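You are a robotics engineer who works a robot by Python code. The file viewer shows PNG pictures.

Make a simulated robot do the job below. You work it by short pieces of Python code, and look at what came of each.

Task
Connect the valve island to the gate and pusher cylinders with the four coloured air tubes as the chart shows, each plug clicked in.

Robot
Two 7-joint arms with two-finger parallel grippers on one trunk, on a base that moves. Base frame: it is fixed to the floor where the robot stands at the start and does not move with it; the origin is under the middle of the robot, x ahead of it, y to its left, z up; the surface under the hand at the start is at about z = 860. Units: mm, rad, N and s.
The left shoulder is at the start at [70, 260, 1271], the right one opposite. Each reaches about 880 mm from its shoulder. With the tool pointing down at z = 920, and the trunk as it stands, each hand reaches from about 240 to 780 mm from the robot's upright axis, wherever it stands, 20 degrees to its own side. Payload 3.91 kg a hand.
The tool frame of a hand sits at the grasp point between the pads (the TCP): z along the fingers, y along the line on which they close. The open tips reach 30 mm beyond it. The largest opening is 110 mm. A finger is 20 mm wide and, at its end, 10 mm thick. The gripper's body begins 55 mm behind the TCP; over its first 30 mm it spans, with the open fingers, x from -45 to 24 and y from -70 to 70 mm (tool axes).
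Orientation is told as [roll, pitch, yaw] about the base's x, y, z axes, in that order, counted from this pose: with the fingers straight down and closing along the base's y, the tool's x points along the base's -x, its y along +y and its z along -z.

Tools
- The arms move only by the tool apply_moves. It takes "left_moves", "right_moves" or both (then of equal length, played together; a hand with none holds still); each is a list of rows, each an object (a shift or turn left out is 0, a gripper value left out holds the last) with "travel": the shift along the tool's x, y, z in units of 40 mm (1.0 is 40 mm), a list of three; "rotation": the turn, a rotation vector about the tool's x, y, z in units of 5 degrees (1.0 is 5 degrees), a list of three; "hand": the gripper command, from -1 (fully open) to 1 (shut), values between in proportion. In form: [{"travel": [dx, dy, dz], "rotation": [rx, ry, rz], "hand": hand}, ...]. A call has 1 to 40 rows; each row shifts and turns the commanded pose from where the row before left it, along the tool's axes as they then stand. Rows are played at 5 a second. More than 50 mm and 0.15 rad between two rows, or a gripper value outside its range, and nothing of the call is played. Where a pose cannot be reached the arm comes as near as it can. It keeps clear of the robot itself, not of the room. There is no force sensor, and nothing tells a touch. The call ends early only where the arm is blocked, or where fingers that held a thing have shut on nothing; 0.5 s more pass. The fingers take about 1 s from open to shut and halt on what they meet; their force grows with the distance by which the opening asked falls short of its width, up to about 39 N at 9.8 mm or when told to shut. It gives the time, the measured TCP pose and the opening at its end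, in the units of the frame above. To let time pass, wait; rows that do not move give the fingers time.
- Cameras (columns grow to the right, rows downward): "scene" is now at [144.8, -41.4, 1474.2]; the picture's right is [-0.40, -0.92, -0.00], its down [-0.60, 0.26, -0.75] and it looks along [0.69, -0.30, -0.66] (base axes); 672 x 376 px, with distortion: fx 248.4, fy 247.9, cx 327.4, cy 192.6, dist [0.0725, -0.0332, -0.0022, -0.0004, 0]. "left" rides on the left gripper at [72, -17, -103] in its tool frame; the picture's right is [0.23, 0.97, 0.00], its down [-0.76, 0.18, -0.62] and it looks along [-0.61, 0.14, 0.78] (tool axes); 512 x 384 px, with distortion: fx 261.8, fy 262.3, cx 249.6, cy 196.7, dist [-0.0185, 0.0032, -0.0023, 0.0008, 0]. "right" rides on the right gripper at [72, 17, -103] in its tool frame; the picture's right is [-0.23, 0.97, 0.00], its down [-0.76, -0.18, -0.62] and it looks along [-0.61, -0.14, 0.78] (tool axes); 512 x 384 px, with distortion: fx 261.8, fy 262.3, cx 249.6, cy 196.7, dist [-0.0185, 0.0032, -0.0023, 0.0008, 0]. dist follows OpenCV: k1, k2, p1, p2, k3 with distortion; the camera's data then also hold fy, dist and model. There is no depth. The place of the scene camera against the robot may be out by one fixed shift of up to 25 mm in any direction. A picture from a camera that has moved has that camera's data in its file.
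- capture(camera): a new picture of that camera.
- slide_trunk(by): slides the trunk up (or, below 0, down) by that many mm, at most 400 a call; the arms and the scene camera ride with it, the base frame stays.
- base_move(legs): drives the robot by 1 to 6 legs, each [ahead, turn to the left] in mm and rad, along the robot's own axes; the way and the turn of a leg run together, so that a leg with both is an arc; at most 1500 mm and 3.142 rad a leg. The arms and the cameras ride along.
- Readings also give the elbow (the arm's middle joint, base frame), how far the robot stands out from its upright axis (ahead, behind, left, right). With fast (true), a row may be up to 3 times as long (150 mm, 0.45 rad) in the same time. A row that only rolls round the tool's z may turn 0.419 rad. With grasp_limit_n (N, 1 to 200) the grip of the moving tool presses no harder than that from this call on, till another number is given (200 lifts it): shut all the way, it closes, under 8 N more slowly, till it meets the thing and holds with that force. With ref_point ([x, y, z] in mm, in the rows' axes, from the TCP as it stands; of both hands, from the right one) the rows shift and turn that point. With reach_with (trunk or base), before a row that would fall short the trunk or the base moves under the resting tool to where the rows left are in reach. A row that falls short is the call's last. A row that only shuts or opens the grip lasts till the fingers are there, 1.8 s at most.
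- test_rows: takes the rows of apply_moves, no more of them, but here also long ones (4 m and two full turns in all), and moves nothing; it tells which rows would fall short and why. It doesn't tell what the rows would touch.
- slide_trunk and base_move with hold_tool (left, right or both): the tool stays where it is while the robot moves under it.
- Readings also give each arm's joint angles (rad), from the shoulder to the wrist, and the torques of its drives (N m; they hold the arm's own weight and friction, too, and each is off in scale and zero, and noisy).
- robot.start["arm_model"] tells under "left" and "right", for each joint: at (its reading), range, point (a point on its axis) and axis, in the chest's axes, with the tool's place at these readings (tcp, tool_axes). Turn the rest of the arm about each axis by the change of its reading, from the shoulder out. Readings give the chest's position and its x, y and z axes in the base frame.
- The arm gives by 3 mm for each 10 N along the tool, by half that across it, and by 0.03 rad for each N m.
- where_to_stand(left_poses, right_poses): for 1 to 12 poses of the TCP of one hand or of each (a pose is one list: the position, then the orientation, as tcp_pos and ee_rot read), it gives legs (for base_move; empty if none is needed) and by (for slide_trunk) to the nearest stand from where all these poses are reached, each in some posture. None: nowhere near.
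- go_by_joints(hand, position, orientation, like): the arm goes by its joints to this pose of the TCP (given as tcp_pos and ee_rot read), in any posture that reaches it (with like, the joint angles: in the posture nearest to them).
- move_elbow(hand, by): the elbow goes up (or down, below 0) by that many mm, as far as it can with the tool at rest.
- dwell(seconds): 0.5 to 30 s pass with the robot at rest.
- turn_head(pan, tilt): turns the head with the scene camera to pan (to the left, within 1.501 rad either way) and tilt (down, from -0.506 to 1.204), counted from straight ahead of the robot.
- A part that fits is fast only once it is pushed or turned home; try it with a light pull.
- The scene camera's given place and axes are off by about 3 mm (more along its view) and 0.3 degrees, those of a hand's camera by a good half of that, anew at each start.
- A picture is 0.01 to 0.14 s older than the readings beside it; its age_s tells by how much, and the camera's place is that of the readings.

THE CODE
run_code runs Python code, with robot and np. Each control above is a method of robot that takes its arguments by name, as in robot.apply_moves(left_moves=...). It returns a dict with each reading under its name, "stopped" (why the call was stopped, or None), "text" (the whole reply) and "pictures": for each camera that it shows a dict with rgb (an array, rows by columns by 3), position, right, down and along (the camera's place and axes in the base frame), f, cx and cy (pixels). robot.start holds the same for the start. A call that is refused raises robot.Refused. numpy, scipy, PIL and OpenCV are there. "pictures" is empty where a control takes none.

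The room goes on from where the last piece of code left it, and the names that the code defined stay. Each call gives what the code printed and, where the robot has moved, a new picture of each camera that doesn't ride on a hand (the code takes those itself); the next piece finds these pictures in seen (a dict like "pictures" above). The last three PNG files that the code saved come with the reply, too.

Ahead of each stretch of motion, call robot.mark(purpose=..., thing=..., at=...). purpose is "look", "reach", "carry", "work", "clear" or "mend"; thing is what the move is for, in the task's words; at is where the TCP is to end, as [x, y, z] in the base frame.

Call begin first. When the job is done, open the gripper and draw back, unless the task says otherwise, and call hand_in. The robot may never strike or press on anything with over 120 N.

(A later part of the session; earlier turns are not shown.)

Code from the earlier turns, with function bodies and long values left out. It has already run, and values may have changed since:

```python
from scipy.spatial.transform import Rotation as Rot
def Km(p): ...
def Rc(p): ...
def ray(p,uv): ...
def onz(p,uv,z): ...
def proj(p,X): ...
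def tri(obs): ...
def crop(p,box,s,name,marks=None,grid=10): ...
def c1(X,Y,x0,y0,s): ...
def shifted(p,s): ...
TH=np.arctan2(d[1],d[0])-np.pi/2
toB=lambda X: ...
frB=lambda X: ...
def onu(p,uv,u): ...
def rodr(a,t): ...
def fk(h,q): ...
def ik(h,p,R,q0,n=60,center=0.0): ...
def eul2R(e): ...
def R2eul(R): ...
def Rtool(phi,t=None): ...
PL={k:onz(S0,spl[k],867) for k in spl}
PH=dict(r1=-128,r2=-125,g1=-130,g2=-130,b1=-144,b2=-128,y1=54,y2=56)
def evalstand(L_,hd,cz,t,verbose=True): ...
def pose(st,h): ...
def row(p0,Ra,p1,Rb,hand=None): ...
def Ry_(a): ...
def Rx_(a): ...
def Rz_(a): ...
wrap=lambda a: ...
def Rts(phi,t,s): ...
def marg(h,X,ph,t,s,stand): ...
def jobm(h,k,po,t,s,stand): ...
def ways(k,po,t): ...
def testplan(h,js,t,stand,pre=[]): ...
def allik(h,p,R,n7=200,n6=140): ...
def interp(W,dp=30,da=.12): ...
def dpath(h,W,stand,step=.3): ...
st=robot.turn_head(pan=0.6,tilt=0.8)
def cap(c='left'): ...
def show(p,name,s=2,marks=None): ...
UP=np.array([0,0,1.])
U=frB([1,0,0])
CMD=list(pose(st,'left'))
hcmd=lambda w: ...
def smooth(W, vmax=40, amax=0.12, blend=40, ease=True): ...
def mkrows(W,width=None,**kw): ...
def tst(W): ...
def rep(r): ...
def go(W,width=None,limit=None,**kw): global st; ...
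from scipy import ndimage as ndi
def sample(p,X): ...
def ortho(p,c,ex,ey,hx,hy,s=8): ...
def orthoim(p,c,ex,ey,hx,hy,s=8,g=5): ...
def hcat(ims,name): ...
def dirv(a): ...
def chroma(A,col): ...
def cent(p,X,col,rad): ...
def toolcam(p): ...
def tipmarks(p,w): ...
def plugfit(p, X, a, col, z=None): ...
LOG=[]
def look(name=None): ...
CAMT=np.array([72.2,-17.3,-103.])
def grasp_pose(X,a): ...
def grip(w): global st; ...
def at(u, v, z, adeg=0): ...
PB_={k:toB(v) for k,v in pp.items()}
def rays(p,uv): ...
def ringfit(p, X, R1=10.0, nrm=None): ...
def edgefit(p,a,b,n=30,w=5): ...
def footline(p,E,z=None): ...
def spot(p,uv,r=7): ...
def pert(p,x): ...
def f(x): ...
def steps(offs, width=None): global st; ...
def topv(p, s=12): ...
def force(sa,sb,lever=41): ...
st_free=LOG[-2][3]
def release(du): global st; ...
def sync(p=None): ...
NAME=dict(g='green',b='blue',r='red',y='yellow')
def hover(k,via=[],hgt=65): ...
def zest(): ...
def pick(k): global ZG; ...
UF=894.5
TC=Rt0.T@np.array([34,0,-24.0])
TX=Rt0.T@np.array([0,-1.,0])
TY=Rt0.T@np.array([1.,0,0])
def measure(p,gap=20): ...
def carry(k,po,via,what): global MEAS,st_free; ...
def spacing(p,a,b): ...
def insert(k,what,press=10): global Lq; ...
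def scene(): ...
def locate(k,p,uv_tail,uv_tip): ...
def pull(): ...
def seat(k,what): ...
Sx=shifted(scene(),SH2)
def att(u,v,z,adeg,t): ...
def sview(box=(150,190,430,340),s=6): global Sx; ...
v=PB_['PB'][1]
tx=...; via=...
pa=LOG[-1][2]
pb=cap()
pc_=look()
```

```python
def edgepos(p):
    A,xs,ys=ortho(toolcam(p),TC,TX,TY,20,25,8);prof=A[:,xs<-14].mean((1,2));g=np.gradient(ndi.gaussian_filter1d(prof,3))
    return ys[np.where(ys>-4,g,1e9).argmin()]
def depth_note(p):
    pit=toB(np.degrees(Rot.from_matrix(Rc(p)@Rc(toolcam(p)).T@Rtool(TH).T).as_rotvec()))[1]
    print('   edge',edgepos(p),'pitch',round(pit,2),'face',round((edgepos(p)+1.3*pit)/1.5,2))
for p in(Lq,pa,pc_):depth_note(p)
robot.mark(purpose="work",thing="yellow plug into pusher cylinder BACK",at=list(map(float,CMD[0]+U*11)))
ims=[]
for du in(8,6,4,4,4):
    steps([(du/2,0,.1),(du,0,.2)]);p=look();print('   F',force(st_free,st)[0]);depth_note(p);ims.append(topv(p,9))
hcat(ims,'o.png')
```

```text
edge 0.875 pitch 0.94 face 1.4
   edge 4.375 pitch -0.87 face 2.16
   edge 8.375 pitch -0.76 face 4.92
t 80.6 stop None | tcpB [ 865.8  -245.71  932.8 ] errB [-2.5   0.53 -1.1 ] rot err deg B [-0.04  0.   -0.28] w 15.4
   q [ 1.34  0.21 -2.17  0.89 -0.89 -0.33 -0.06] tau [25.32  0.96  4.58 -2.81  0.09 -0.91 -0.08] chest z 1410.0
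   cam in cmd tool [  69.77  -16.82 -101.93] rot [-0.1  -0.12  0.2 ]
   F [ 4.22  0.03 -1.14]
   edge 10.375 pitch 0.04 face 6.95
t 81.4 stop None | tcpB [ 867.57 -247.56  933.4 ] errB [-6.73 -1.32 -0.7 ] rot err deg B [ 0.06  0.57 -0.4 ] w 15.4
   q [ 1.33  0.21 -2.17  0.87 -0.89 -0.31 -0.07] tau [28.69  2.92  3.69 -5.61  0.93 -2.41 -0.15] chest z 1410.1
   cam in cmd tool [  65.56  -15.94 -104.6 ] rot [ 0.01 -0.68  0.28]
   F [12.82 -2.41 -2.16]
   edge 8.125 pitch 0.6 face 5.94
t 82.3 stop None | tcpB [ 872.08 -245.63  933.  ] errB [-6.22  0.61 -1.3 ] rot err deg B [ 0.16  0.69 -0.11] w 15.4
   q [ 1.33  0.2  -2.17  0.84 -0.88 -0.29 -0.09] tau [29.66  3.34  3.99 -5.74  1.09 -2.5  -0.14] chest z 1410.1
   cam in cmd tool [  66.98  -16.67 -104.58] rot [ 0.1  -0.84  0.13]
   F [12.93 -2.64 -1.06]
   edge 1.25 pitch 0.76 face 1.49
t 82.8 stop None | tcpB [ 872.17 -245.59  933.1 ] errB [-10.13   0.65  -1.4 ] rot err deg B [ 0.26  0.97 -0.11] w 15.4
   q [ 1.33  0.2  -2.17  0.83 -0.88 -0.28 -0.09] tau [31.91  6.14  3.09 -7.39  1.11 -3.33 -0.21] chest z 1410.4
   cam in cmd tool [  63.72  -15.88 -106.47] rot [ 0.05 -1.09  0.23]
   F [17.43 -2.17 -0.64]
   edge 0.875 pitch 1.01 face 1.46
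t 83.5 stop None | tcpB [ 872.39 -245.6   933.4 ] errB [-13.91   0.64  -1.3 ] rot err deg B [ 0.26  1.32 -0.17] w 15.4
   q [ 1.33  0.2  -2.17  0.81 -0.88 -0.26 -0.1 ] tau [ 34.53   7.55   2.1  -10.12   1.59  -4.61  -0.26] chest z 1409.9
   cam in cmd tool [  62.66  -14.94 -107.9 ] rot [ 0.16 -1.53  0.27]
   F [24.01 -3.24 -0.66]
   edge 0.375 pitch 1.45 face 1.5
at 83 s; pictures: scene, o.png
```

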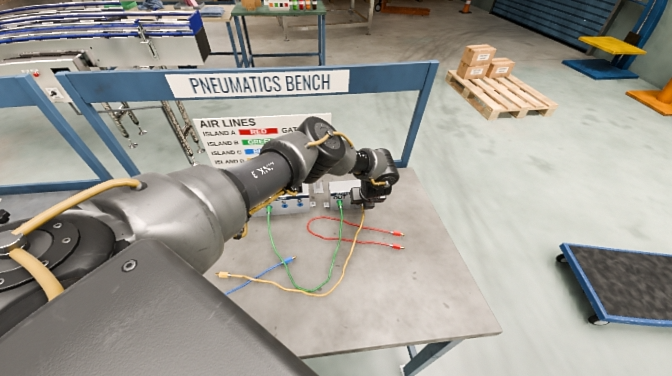

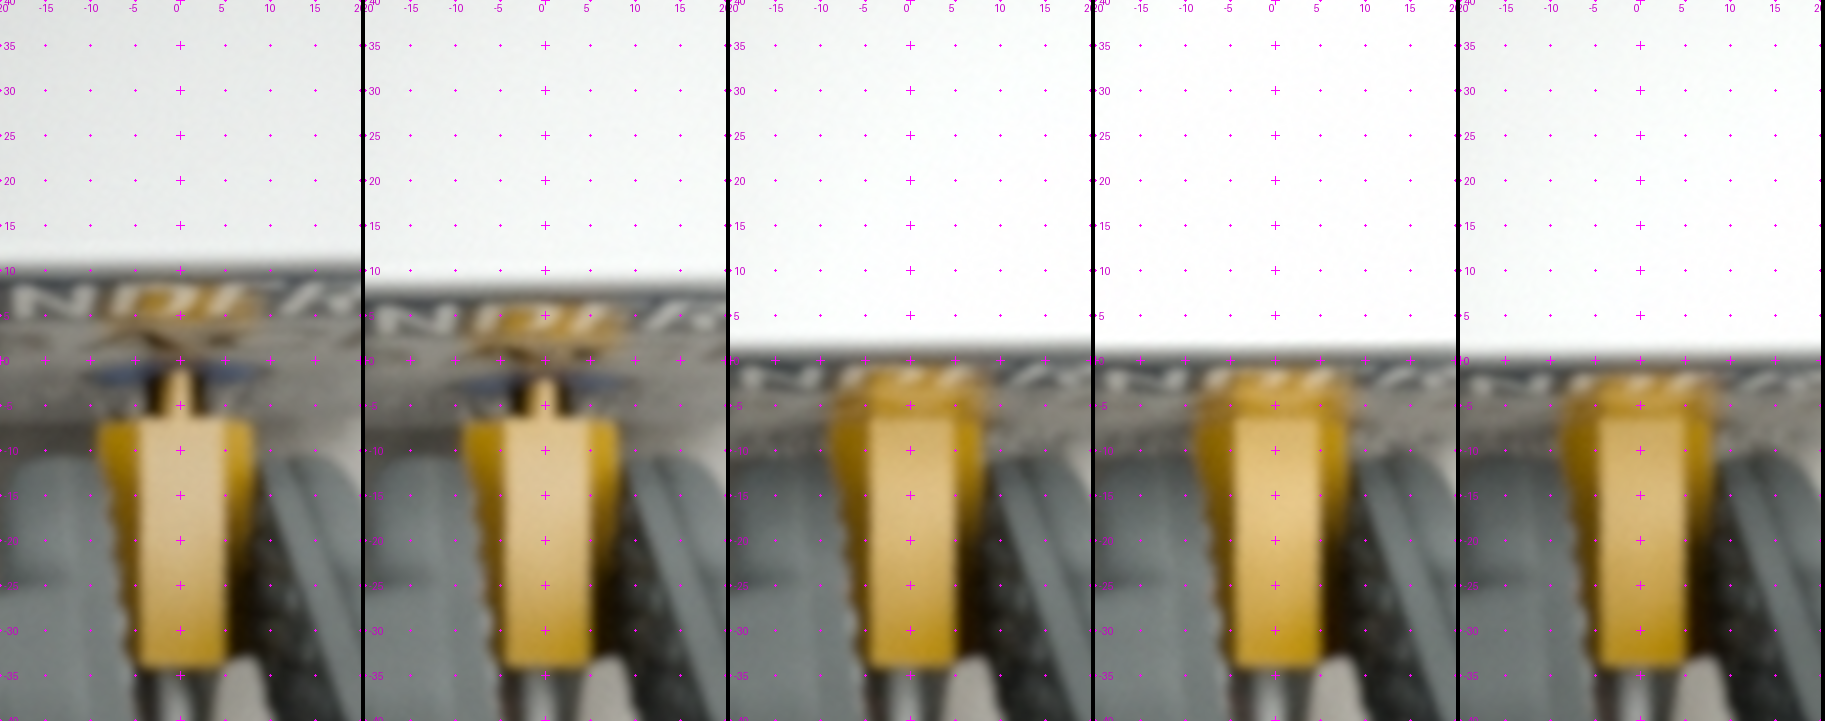

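```python
steps([(-7,0,-.4),(-14,0,-1.0),(-18.3,0,-1.2)]);p=look();print(force(st_free,st)[0]);depth_note(p);hcat([topv(Lq),topv(p)],'o.png')
sview((195,235,315,305),14)
```

```text
t 84.4 stop None | tcpB [ 871.46 -246.22  931.7 ] errB [ 3.46  0.02 -1.8 ] rot err deg B [ 0.   -0.4  -0.08] w 15.4
   q [ 1.33  0.21 -2.16  0.88 -0.89 -0.33 -0.06] tau [22.28 -2.19  5.39 -0.19 -0.26  0.37 -0.02] chest z 1410.0
   cam in cmd tool [  74.46  -16.6  -101.41] rot [-0.14  0.28  0.04]
[-3.23  0.87 -0.71]
   edge 2.75 pitch -0.36 face 1.52
at 84 s; pictures: scene, o.png, a.png
```

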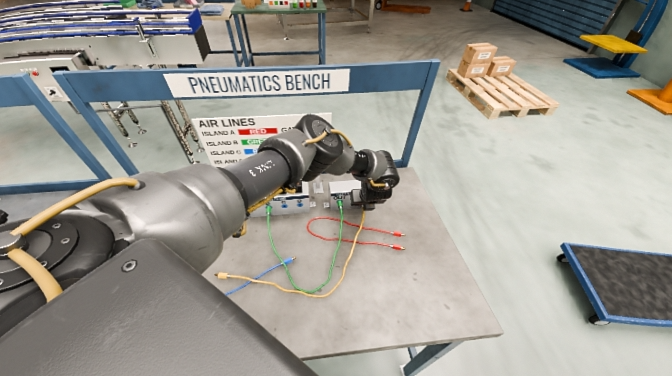

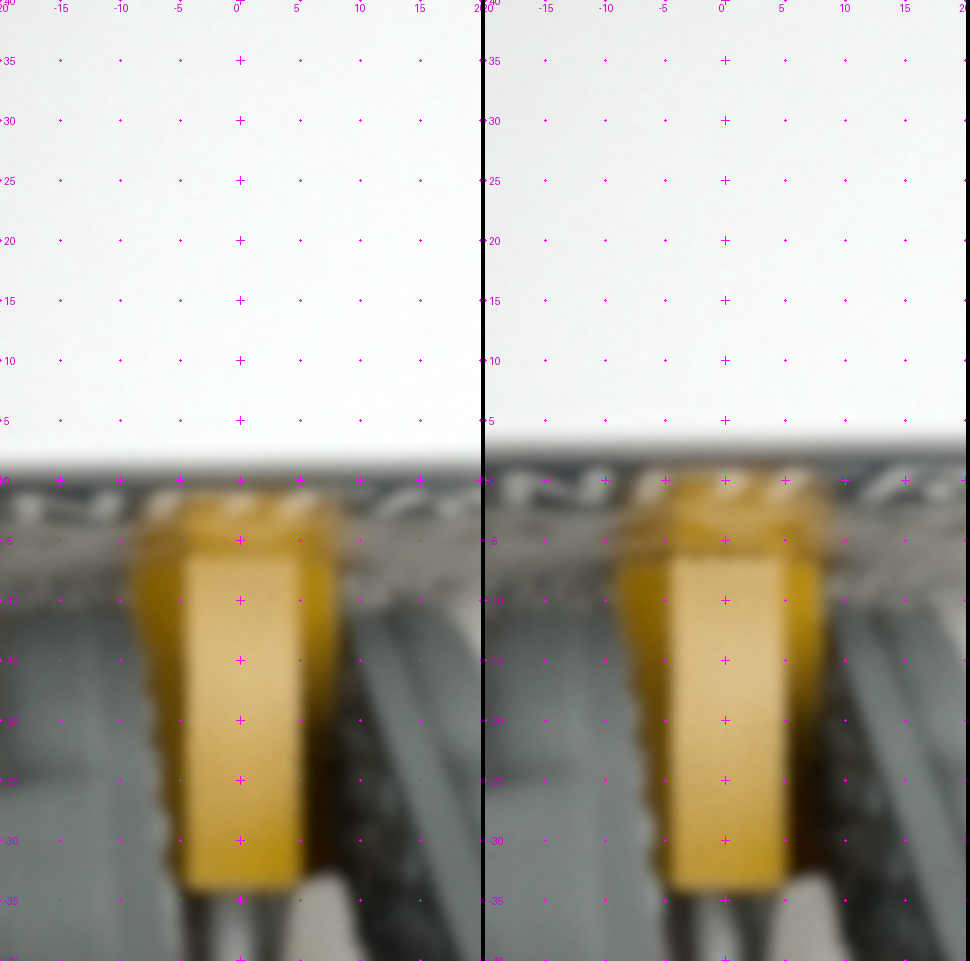

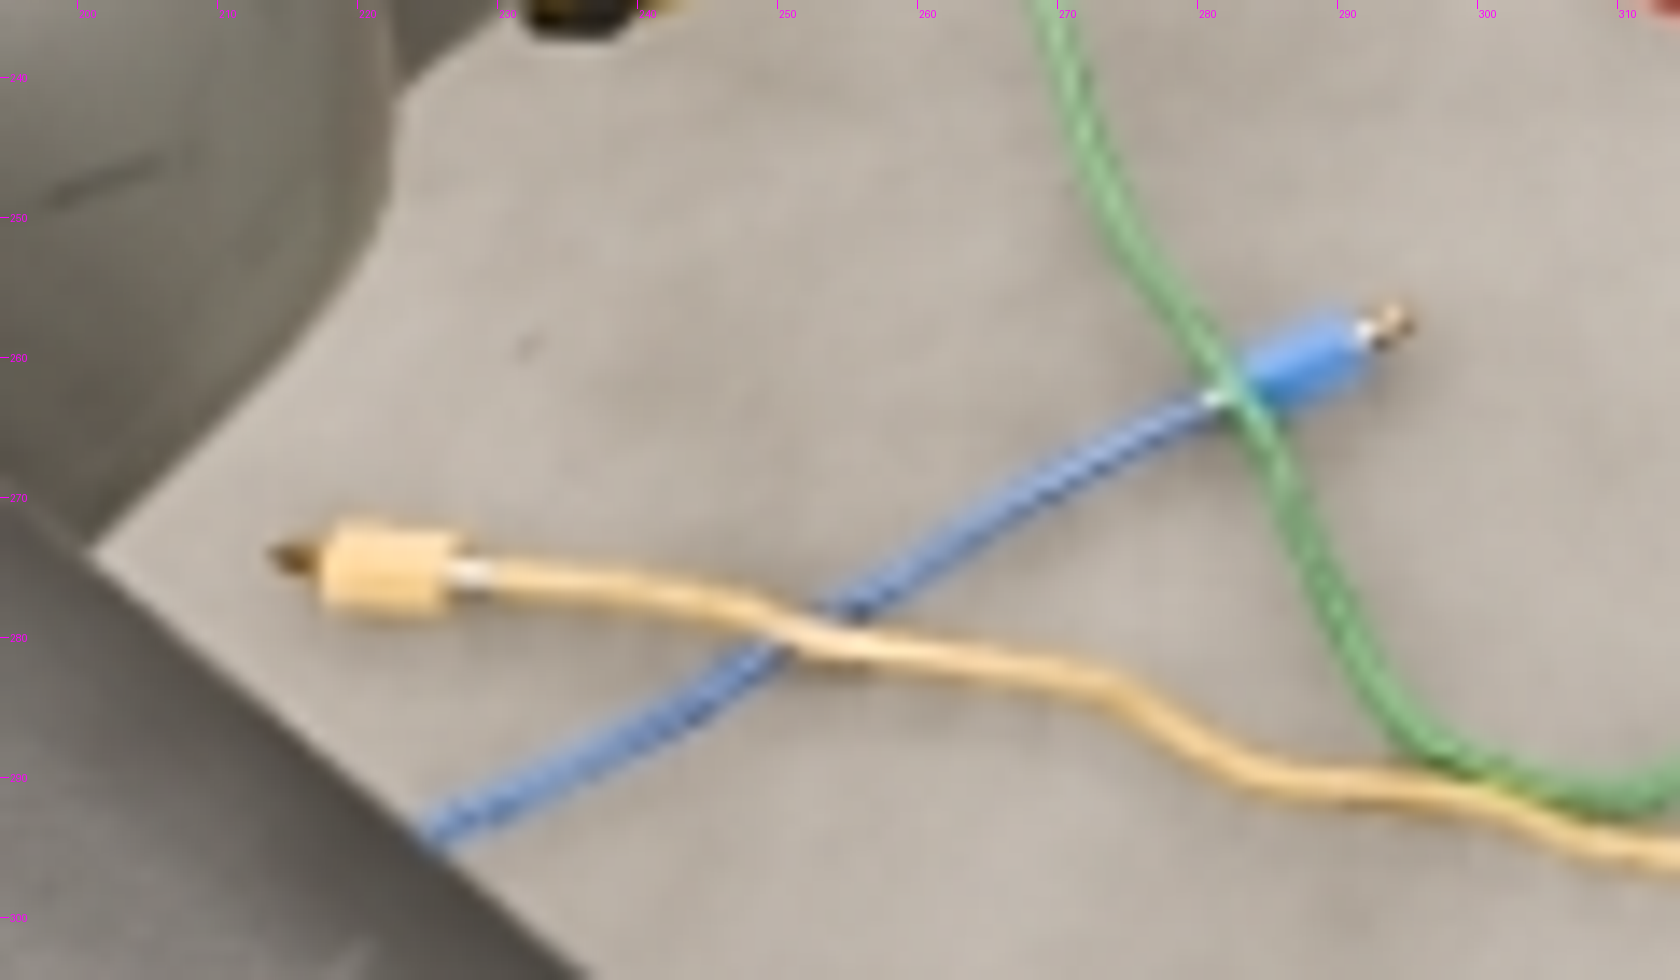

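```python
locate('y2',Sx,c1(495,577,195,235,14),c1(268,556,195,235,14))
locate('b2',Sx,c1(1198,403,195,235,14),c1(1412,316,195,235,14))
G=grasp_pose(PL['y2'],np.radians(PH['y2']));y=toB(PL['y2']);hd=PH['y2']-np.degrees(TH)
viaY=[at(850,-246,965),at(790,-130,985,15)]
cy=[at(y[0]+2,y[1]-8,930,hd-8),at(715,110,985,40),at(770,-12,950,5),at(805,-21,915,0)]
print(tst(viaY+[(G[0]+UP*65,G[1]),G]+cy+[at(884,-22,909)]))
```

```text
y2 [671.98 223.07 866.3 ] [673.09 221.18 866.3 ] 77.57464508326817 50.361216064773295
b2 [698.16  26.47 866.3 ] [699.26  27.65 866.3 ] -71.21255328367289 51.162121088681985
every row is in reach
at 84 s; pictures: scene
```

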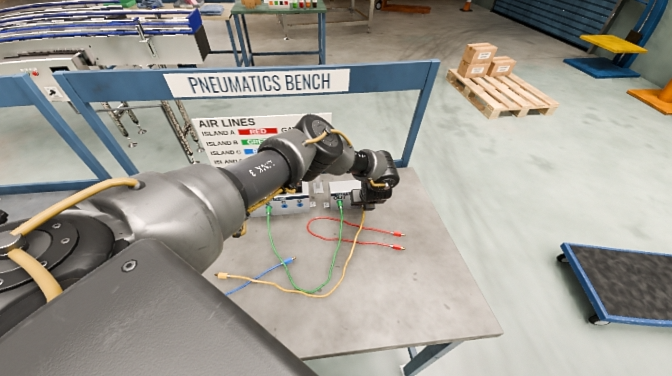

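```python
robot.mark(purpose="clear",thing="yellow plug in pusher cylinder BACK",at=list(map(float,viaY[0][0])))
release(4)
hover('y2',via=viaY,hgt=55)
G=grasp_pose(PL['y2'],np.radians(PH['y2']));y=toB(PL['y2']);hd=PH['y2']-np.degrees(TH)
cy=[at(y[0]+2,y[1]-8,930,hd-8),at(715,110,985,40),at(770,-12,950,5),at(805,-21,915,0)]
print(tst([G]+cy+[at(884,-22,909)]))
```

```text
t 85.7 stop None | tcpB [ 871.42 -246.89  933.  ] errB [-0.58 -0.65 -0.5 ] rot err deg B [ 0.01  0.12 -0.03] w 36.4
   q [ 1.33  0.21 -2.16  0.87 -0.88 -0.32 -0.07] tau [24.31 -0.93  5.08 -1.48  0.18 -0.28 -0.14] chest z 1410.1
14 rows t 88.9 stop None | tcpB [669.   209.79 946.1 ] errB [0.03 0.39 0.1 ] rot err deg B [-0.08  0.32  0.13] w 36.4
   q [ 1.34  0.99 -2.36  2.05 -1.29 -0.54  1.67] tau [11.82  2.13  3.9   2.67 -0.87  0.2  -0.1 ] chest z 1410.2
   cam in cmd tool [  72.    -17.33 -102.19] rot [ 0.19 -0.28  0.1 ]
y2 [672.34 217.91 866.3 ] 54.56594121258018 18.25 27.08219178082192
every row is in reach
at 89 s; pictures: scene, l.png, o.png
```

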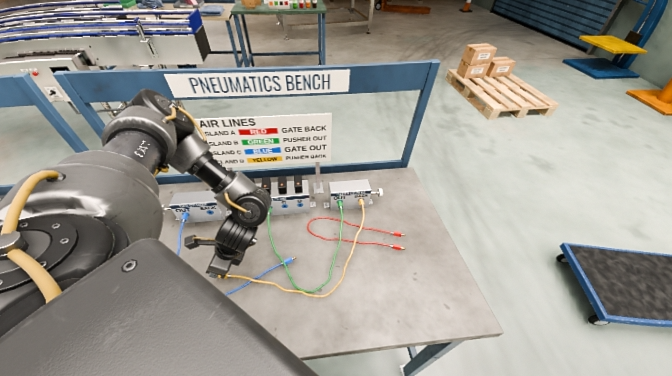

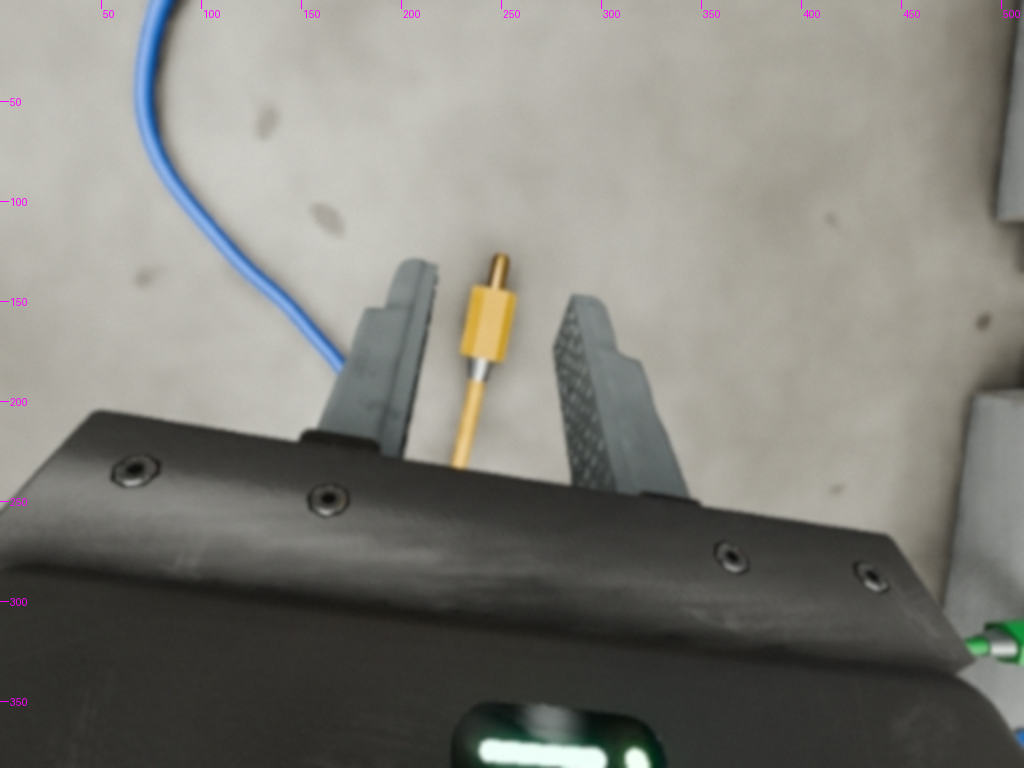

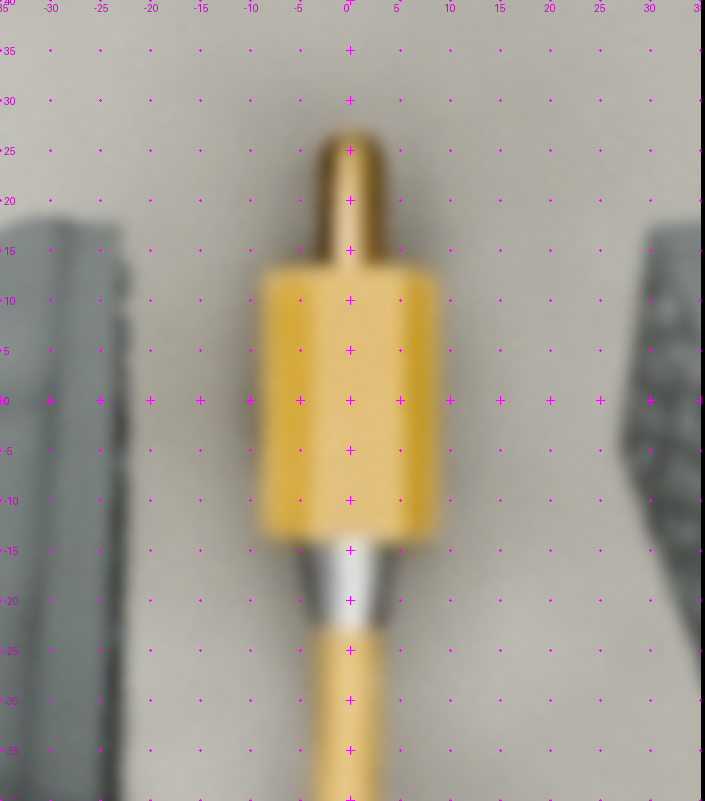

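```python
PL['y2']=PL['y2']-dirv(np.radians(PH['y2']))*.7
Lp=pick('y2')
assert 13<st['left_grip_width']<17
PB_['D'][1]+=1.5;PB_['C'][1]+=1.8;PB_['A'][1]+=1.8;PB_['GB'][1]+=1
carry('y2','D',cy,'island D')
print(spacing(LOG[-1][2],'C','D'))
sview()
```

```text
4 rows t 90.2 stop None | tcpB [670.29 203.49 890.8 ] errB [ 0.91 -0.73 -0.2 ] rot err deg B [ 0.26 -0.26 -0.22] w 36.3
   q [ 1.15  0.94 -2.24  1.86 -1.22 -0.58  1.57] tau [10.64  3.36  4.09  3.33  0.32  0.28 -0.04] chest z 1411.0
t 91.0 stop None | tcpB [668.48 204.67 891.2 ] errB [-0.9   0.45  0.2 ] rot err deg B [-0.12  0.13 -0.04] w 15.2
   q [ 1.15  0.94 -2.24  1.87 -1.21 -0.58  1.57] tau [13.21  4.37  4.16  1.71 -0.27 -0.74  0.02] chest z 1410.8
   cam in cmd tool [  72.2   -18.19 -102.42] rot [-0.03 -0.23  0.14]
[891.2  890.53 891.  ]
15 rows t 94.4 stop None | tcpB [833.47 -21.91 933.  ] errB [ 0.97 -1.48 -0.5 ] rot err deg B [0.05 0.03 0.32] w 15.2
   q [ 1.36  0.82 -2.17  1.67 -0.79 -0.74 -0.06] tau [18.56  2.06  6.23  1.47  0.09 -0.51 -0.03] chest z 1409.6
   cam in cmd tool [  73.94  -14.88 -101.65] rot [ 0.14 -0.02 -0.2 ]
[933.  933.2 933.5] want 933.8107171866671
port x -1.50 y 28.22 width 18.53 | stem x -0.81 width 6.38 tip 7.62
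(np.float64(-0.6872508719481814), np.float64(20.596653379837235)) [833.77 -21.99 933.18] [0.02 0.02 0.18]
56.31101972001368
at 94 s; pictures: scene, l.png, o.png, a.png
```

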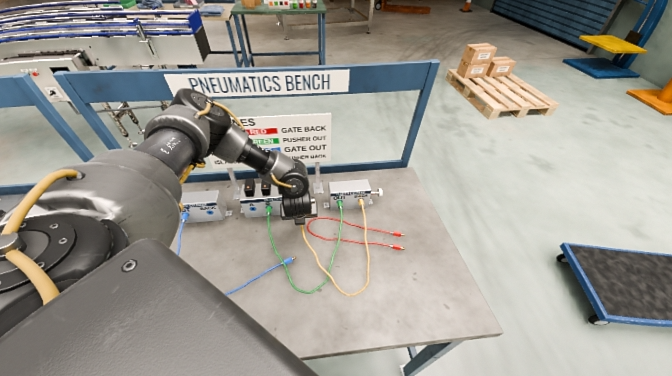

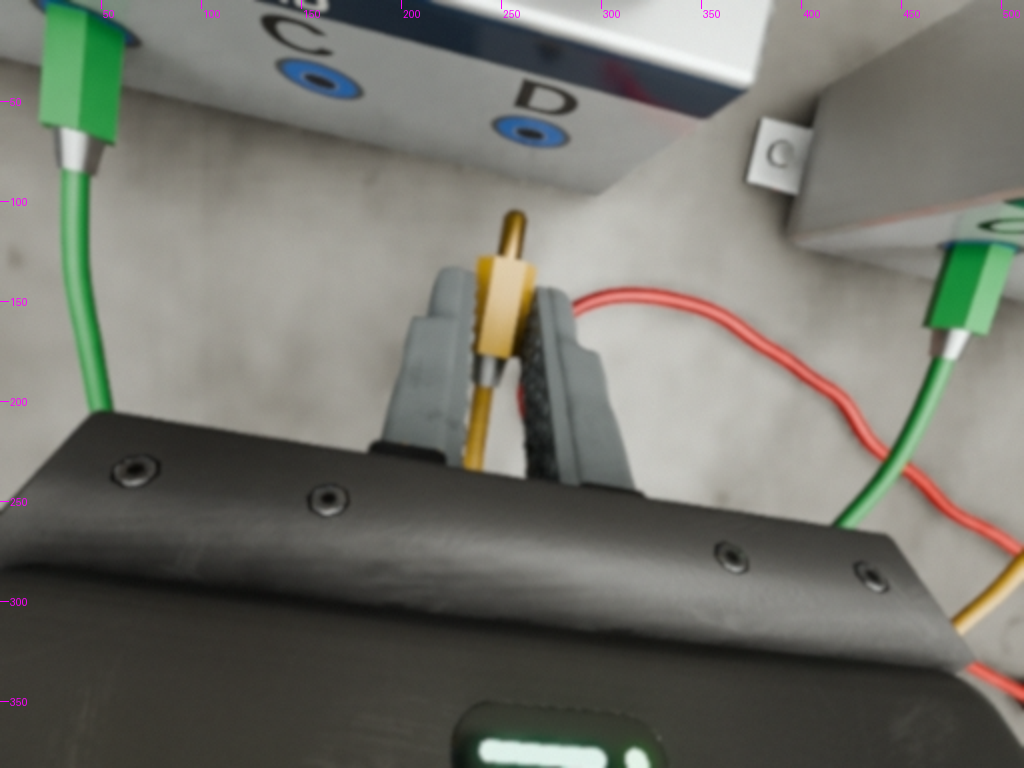

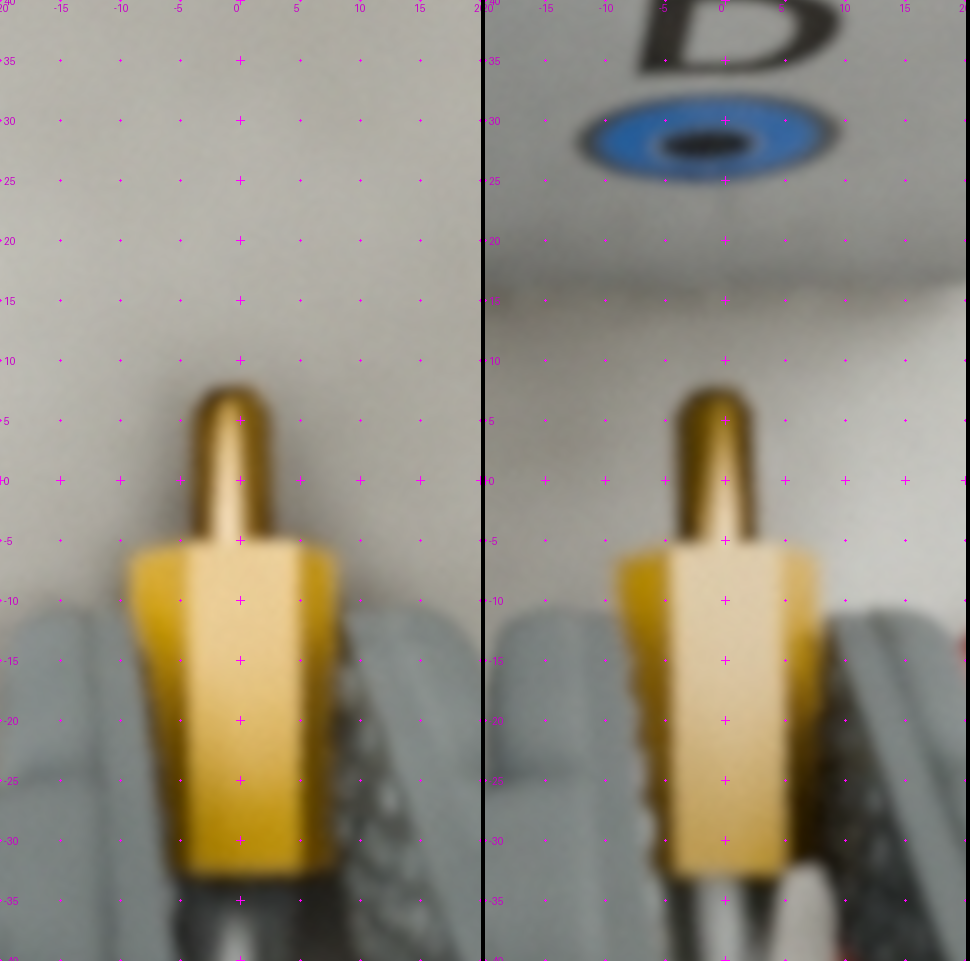

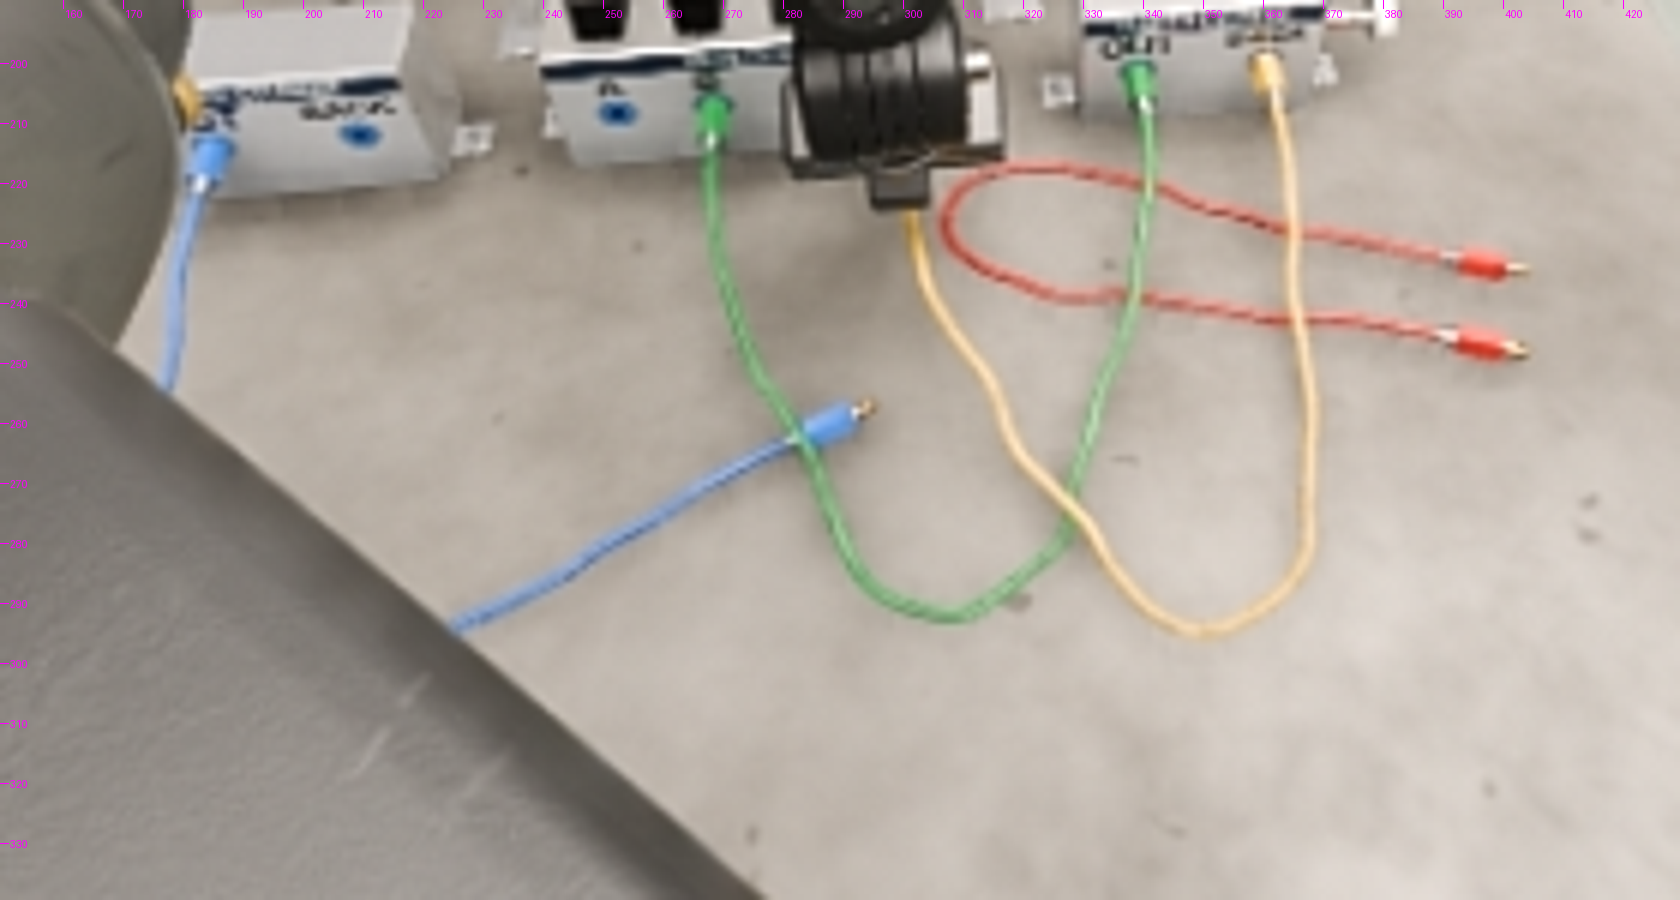

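```python
def err_u():
    p=LOG[-1][2];Rcam=Rc(p)@Rc(toolcam(p)).T
    return toB((pose(st,'left')[0]+p['position']-Rcam@CAMT)/2-CMD[0])[0]
def pull():
    d=err_u()-5
    steps([(d*.4,0,-.3),(d*.75,0,-.5),(d,0,-.5)])
    p=look();print('   F',force(st_free,st)[0]);depth_note(Lq);depth_note(p);hcat([topv(Lq),topv(p)],'o.png')
seat('y2','island D')
```

```text
dv,dz 0.6872508719481814 0.6324930930766186
t 96.7 stop None | tcpB [869.57 -21.32 934.  ] errB [-8.8  -0.02 -0.31] rot err deg B [ 0.03  0.42 -0.5 ] w 15.2
   q [ 1.33  0.84 -2.1   1.54 -0.74 -0.65 -0.22] tau [24.01  6.38  8.23 -5.11  0.77 -3.29 -0.07] chest z 1410.3
   cam in cmd tool [  65.66  -17.1  -106.99] rot [-0.28 -0.58  0.38]
(array([16.08,  0.09, -0.78]), array([-0.25,  0.71,  0.64, -0.17, -0.02,  0.1 , -0.04]))
t 97.5 stop None | tcpB [867.99 -22.22 933.3 ] errB [ 3.56 -0.92 -0.51] rot err deg B [-0.17 -1.07 -0.1 ] w 15.2
   q [ 1.32  0.84 -2.1   1.57 -0.75 -0.7  -0.19] tau [14.28  1.22  5.34  3.89 -0.35  0.83 -0.08] chest z 1410.3
   cam in cmd tool [ 74.4  -17.14 -99.98] rot [-0.3   0.95  0.  ]
   F [-5.81  0.51 -2.54]
   edge 2.625 pitch 0.6 face 2.27
   edge 4.375 pitch -0.94 face 2.1
at 98 s; pictures: scene, o.png
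```

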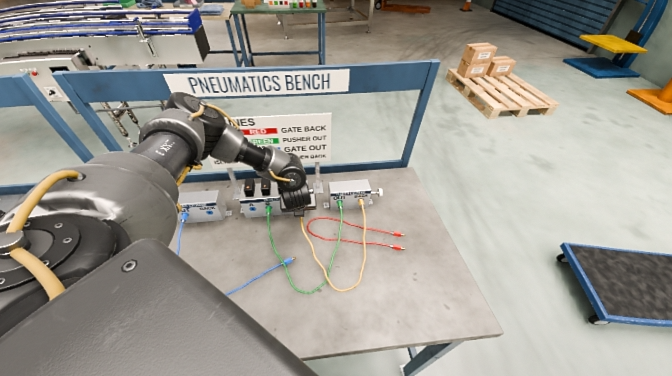

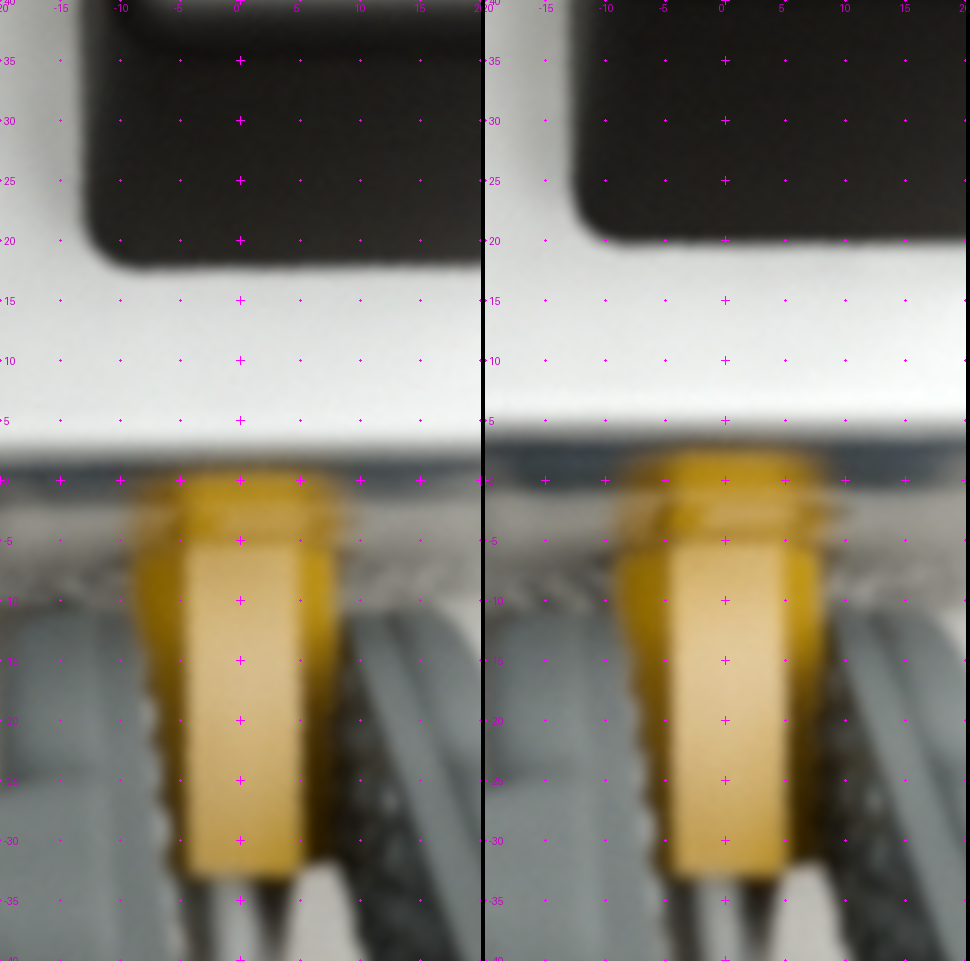

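```python
def hover(k,via=[],hgt=60,fwd=0):
    a=np.radians(PH[k]);G=grasp_pose(PL[k],a)
    robot.mark(purpose="reach",thing=NAME[k[0]]+" air tube plug",at=list(map(float,G[0])))
    go(via+[(G[0]+UP*hgt+dirv(a)*fwd,G[1])],vmax=48,amax=.14,blend=50)
    p=look('l.png');sync()
    X,a,wd,ln=plugfit(p,PL[k],a,k[0]);print(k,toB(X),np.degrees(a-TH),wd,ln);PL[k]=X;PH[k]=np.degrees(a)
    d=dirv(a);hcat([orthoim(p,X,np.cross(d,UP),d,45,40,10)],'o.png')
via=[at(850,-21,965),at(780,-5,965,-28)]
robot.mark(purpose="clear",thing="yellow plug in island D",at=list(map(float,via[0][0])))
release(4.5)
hover('b2',via=via,hgt=55,fwd=14)
```

```text
t 98.4 stop None | tcpB [868.15 -21.06 933.3 ] errB [-0.78  0.24 -0.51] rot err deg B [-0.02 -0.1  -0.24] w 36.3
   q [ 1.32  0.84 -2.1   1.56 -0.75 -0.68 -0.2 ] tau [18.86  1.69  7.03  0.87  0.13 -0.28 -0.07] chest z 1411.4
12 rows t 101.2 stop None | tcpB [697.45  27.97 943.1 ] errB [-0.71  1.5  -2.9 ] rot err deg B [ 0.23 -0.03 -0.18] w 36.3
   q [ 1.13  1.28 -2.13  2.04 -0.09 -0.44 -1.83] tau [10.03  6.33  5.91  3.68  0.88  0.3  -0.03] chest z 1411.4
   cam in cmd tool [  70.33  -16.29 -101.19] rot [ 0.07 -0.27  0.22]
b2 [699.91  27.63 866.3 ] -68.4685318208806 18.15972222222222 27.13078393881453
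at 101 s; pictures: scene, l.png, o.png
```

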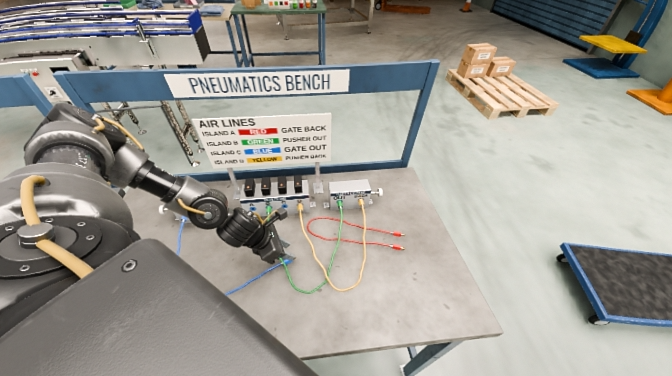

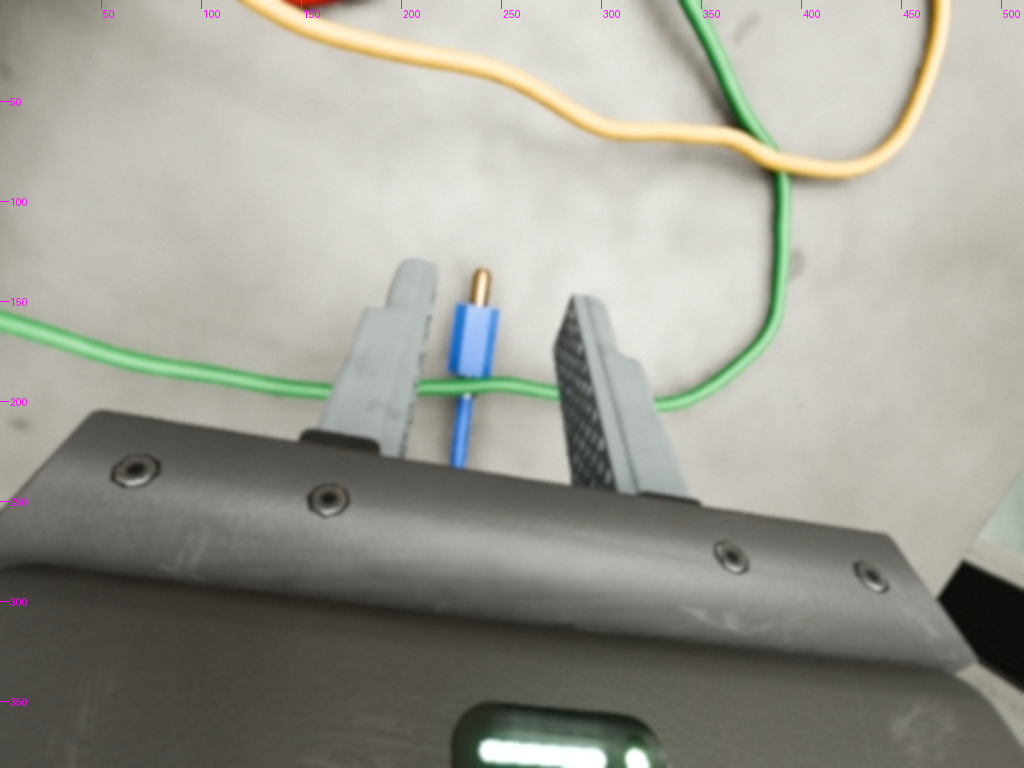

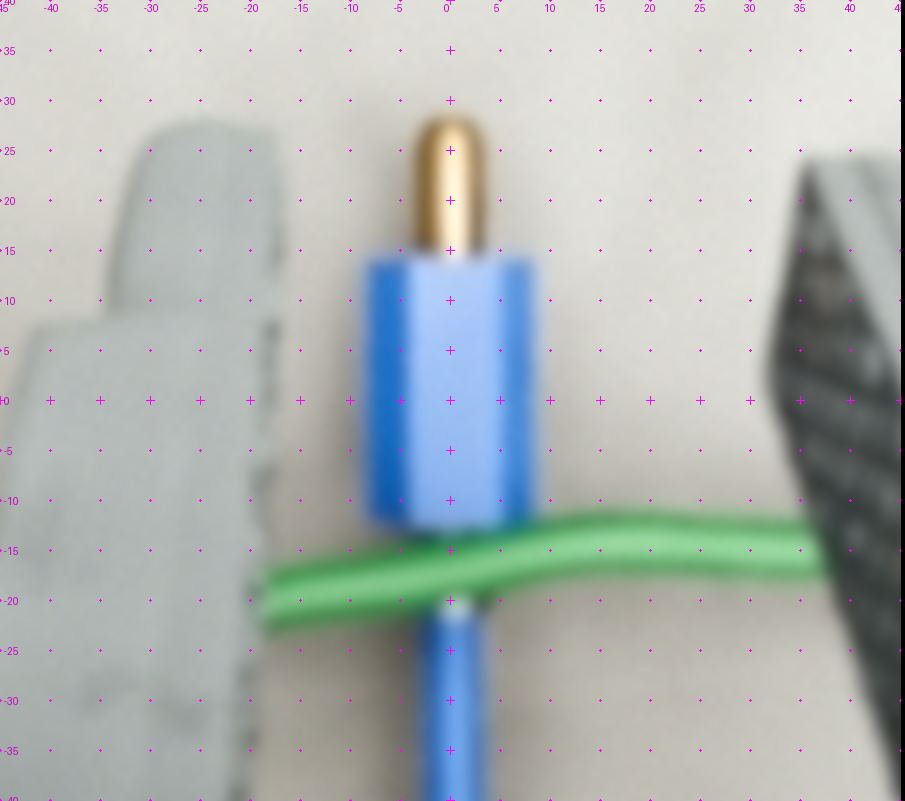

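```python
a=np.radians(PH['b2']);d=dirv(a);G=grasp_pose(PL['b2']+d*1.3,a)
go([(G[0]+d*9+UP*2,G[1]),G],vmax=20,blend=4)
p=look();crop(p,(170,90,340,235),6,'a.png')
print(plugfit(p,PL['b2'],a,'b')[0]-PL['b2'],zest())
```

```text
5 rows t 102.7 stop None | tcpB [695.33  38.48 890.  ] errB [ 0.08 -0.96 -1.  ] rot err deg B [-0.16 -0.6   0.12] w 36.3
   q [ 0.97  1.2  -2.14  1.91  0.1  -0.43 -1.86] tau [ 9.32  8.06  4.69  3.98  1.08  0.31 -0.12] chest z 1411.4
   cam in cmd tool [  72.26  -15.82 -103.66] rot [0.34 0.14 0.15]
[-0.22 -1.25  0.  ] [890.   891.46 891.  ]
at 103 s; pictures: scene, a.png
```

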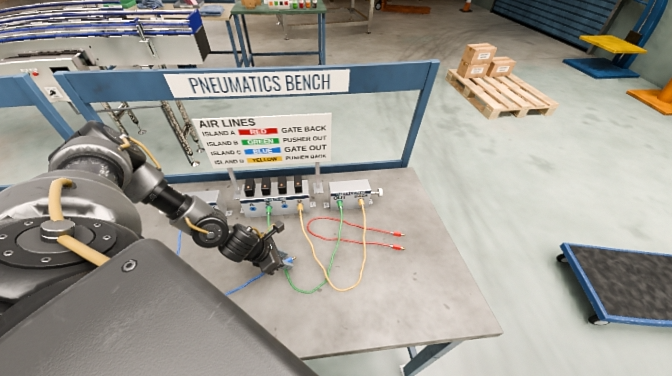

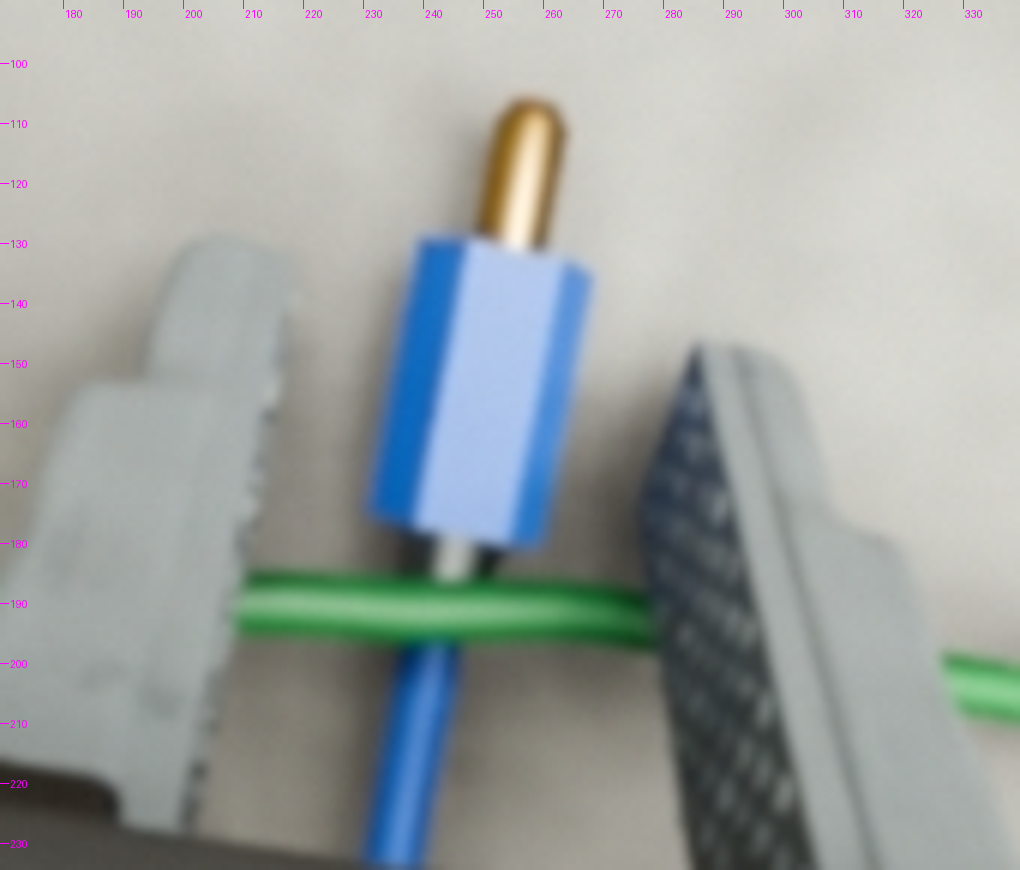

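```python
grip(0);Lp=look();print(zest());ZG=zest().mean()
assert 13<st['left_grip_width']<17
carry('b2','C',[at(716,2,874,-58),at(770,18,905,-15),at(810,35,910,0)],'island C')
sview()
```

```text
t 103.5 stop None | tcpB [695.56  38.47 889.8 ] errB [ 0.3  -0.98 -1.2 ] rot err deg B [-0.16 -0.6   0.12] w 15.4
   q [ 0.97  1.2  -2.14  1.91  0.1  -0.43 -1.86] tau [ 9.92  7.98  4.81  3.65  0.89  0.27 -0.04] chest z 1411.4
   cam in cmd tool [  72.29  -15.92 -103.52] rot [0.34 0.13 0.15]
[889.8  891.37 891.  ]
13 rows t 106.6 stop None | tcpB [833.89  36.93 933.2 ] errB [ 1.39  1.34 -0.3 ] rot err deg B [ 0.1  -0.08 -0.23] w 15.4
   q [ 1.14  1.04 -1.86  1.74 -0.76 -0.82 -0.34] tau [15.13  5.49  7.28  2.51  0.35 -0.44 -0.08] chest z 1411.3
   cam in cmd tool [  73.09  -18.11 -101.45] rot [0.08 0.02 0.24]
[933.2  932.54 933.5 ] want 933.6222931242389
port x 0.86 y 27.58 width 18.68 | stem x -0.38 width 6.50 tip 6.62
(np.float64(1.2369916267942584), np.float64(20.9545497265892)) [833.69  36.54 933.01] [ 0.09 -0.03 -0.13]
at 107 s; pictures: scene, l.png, o.png, a.png
```

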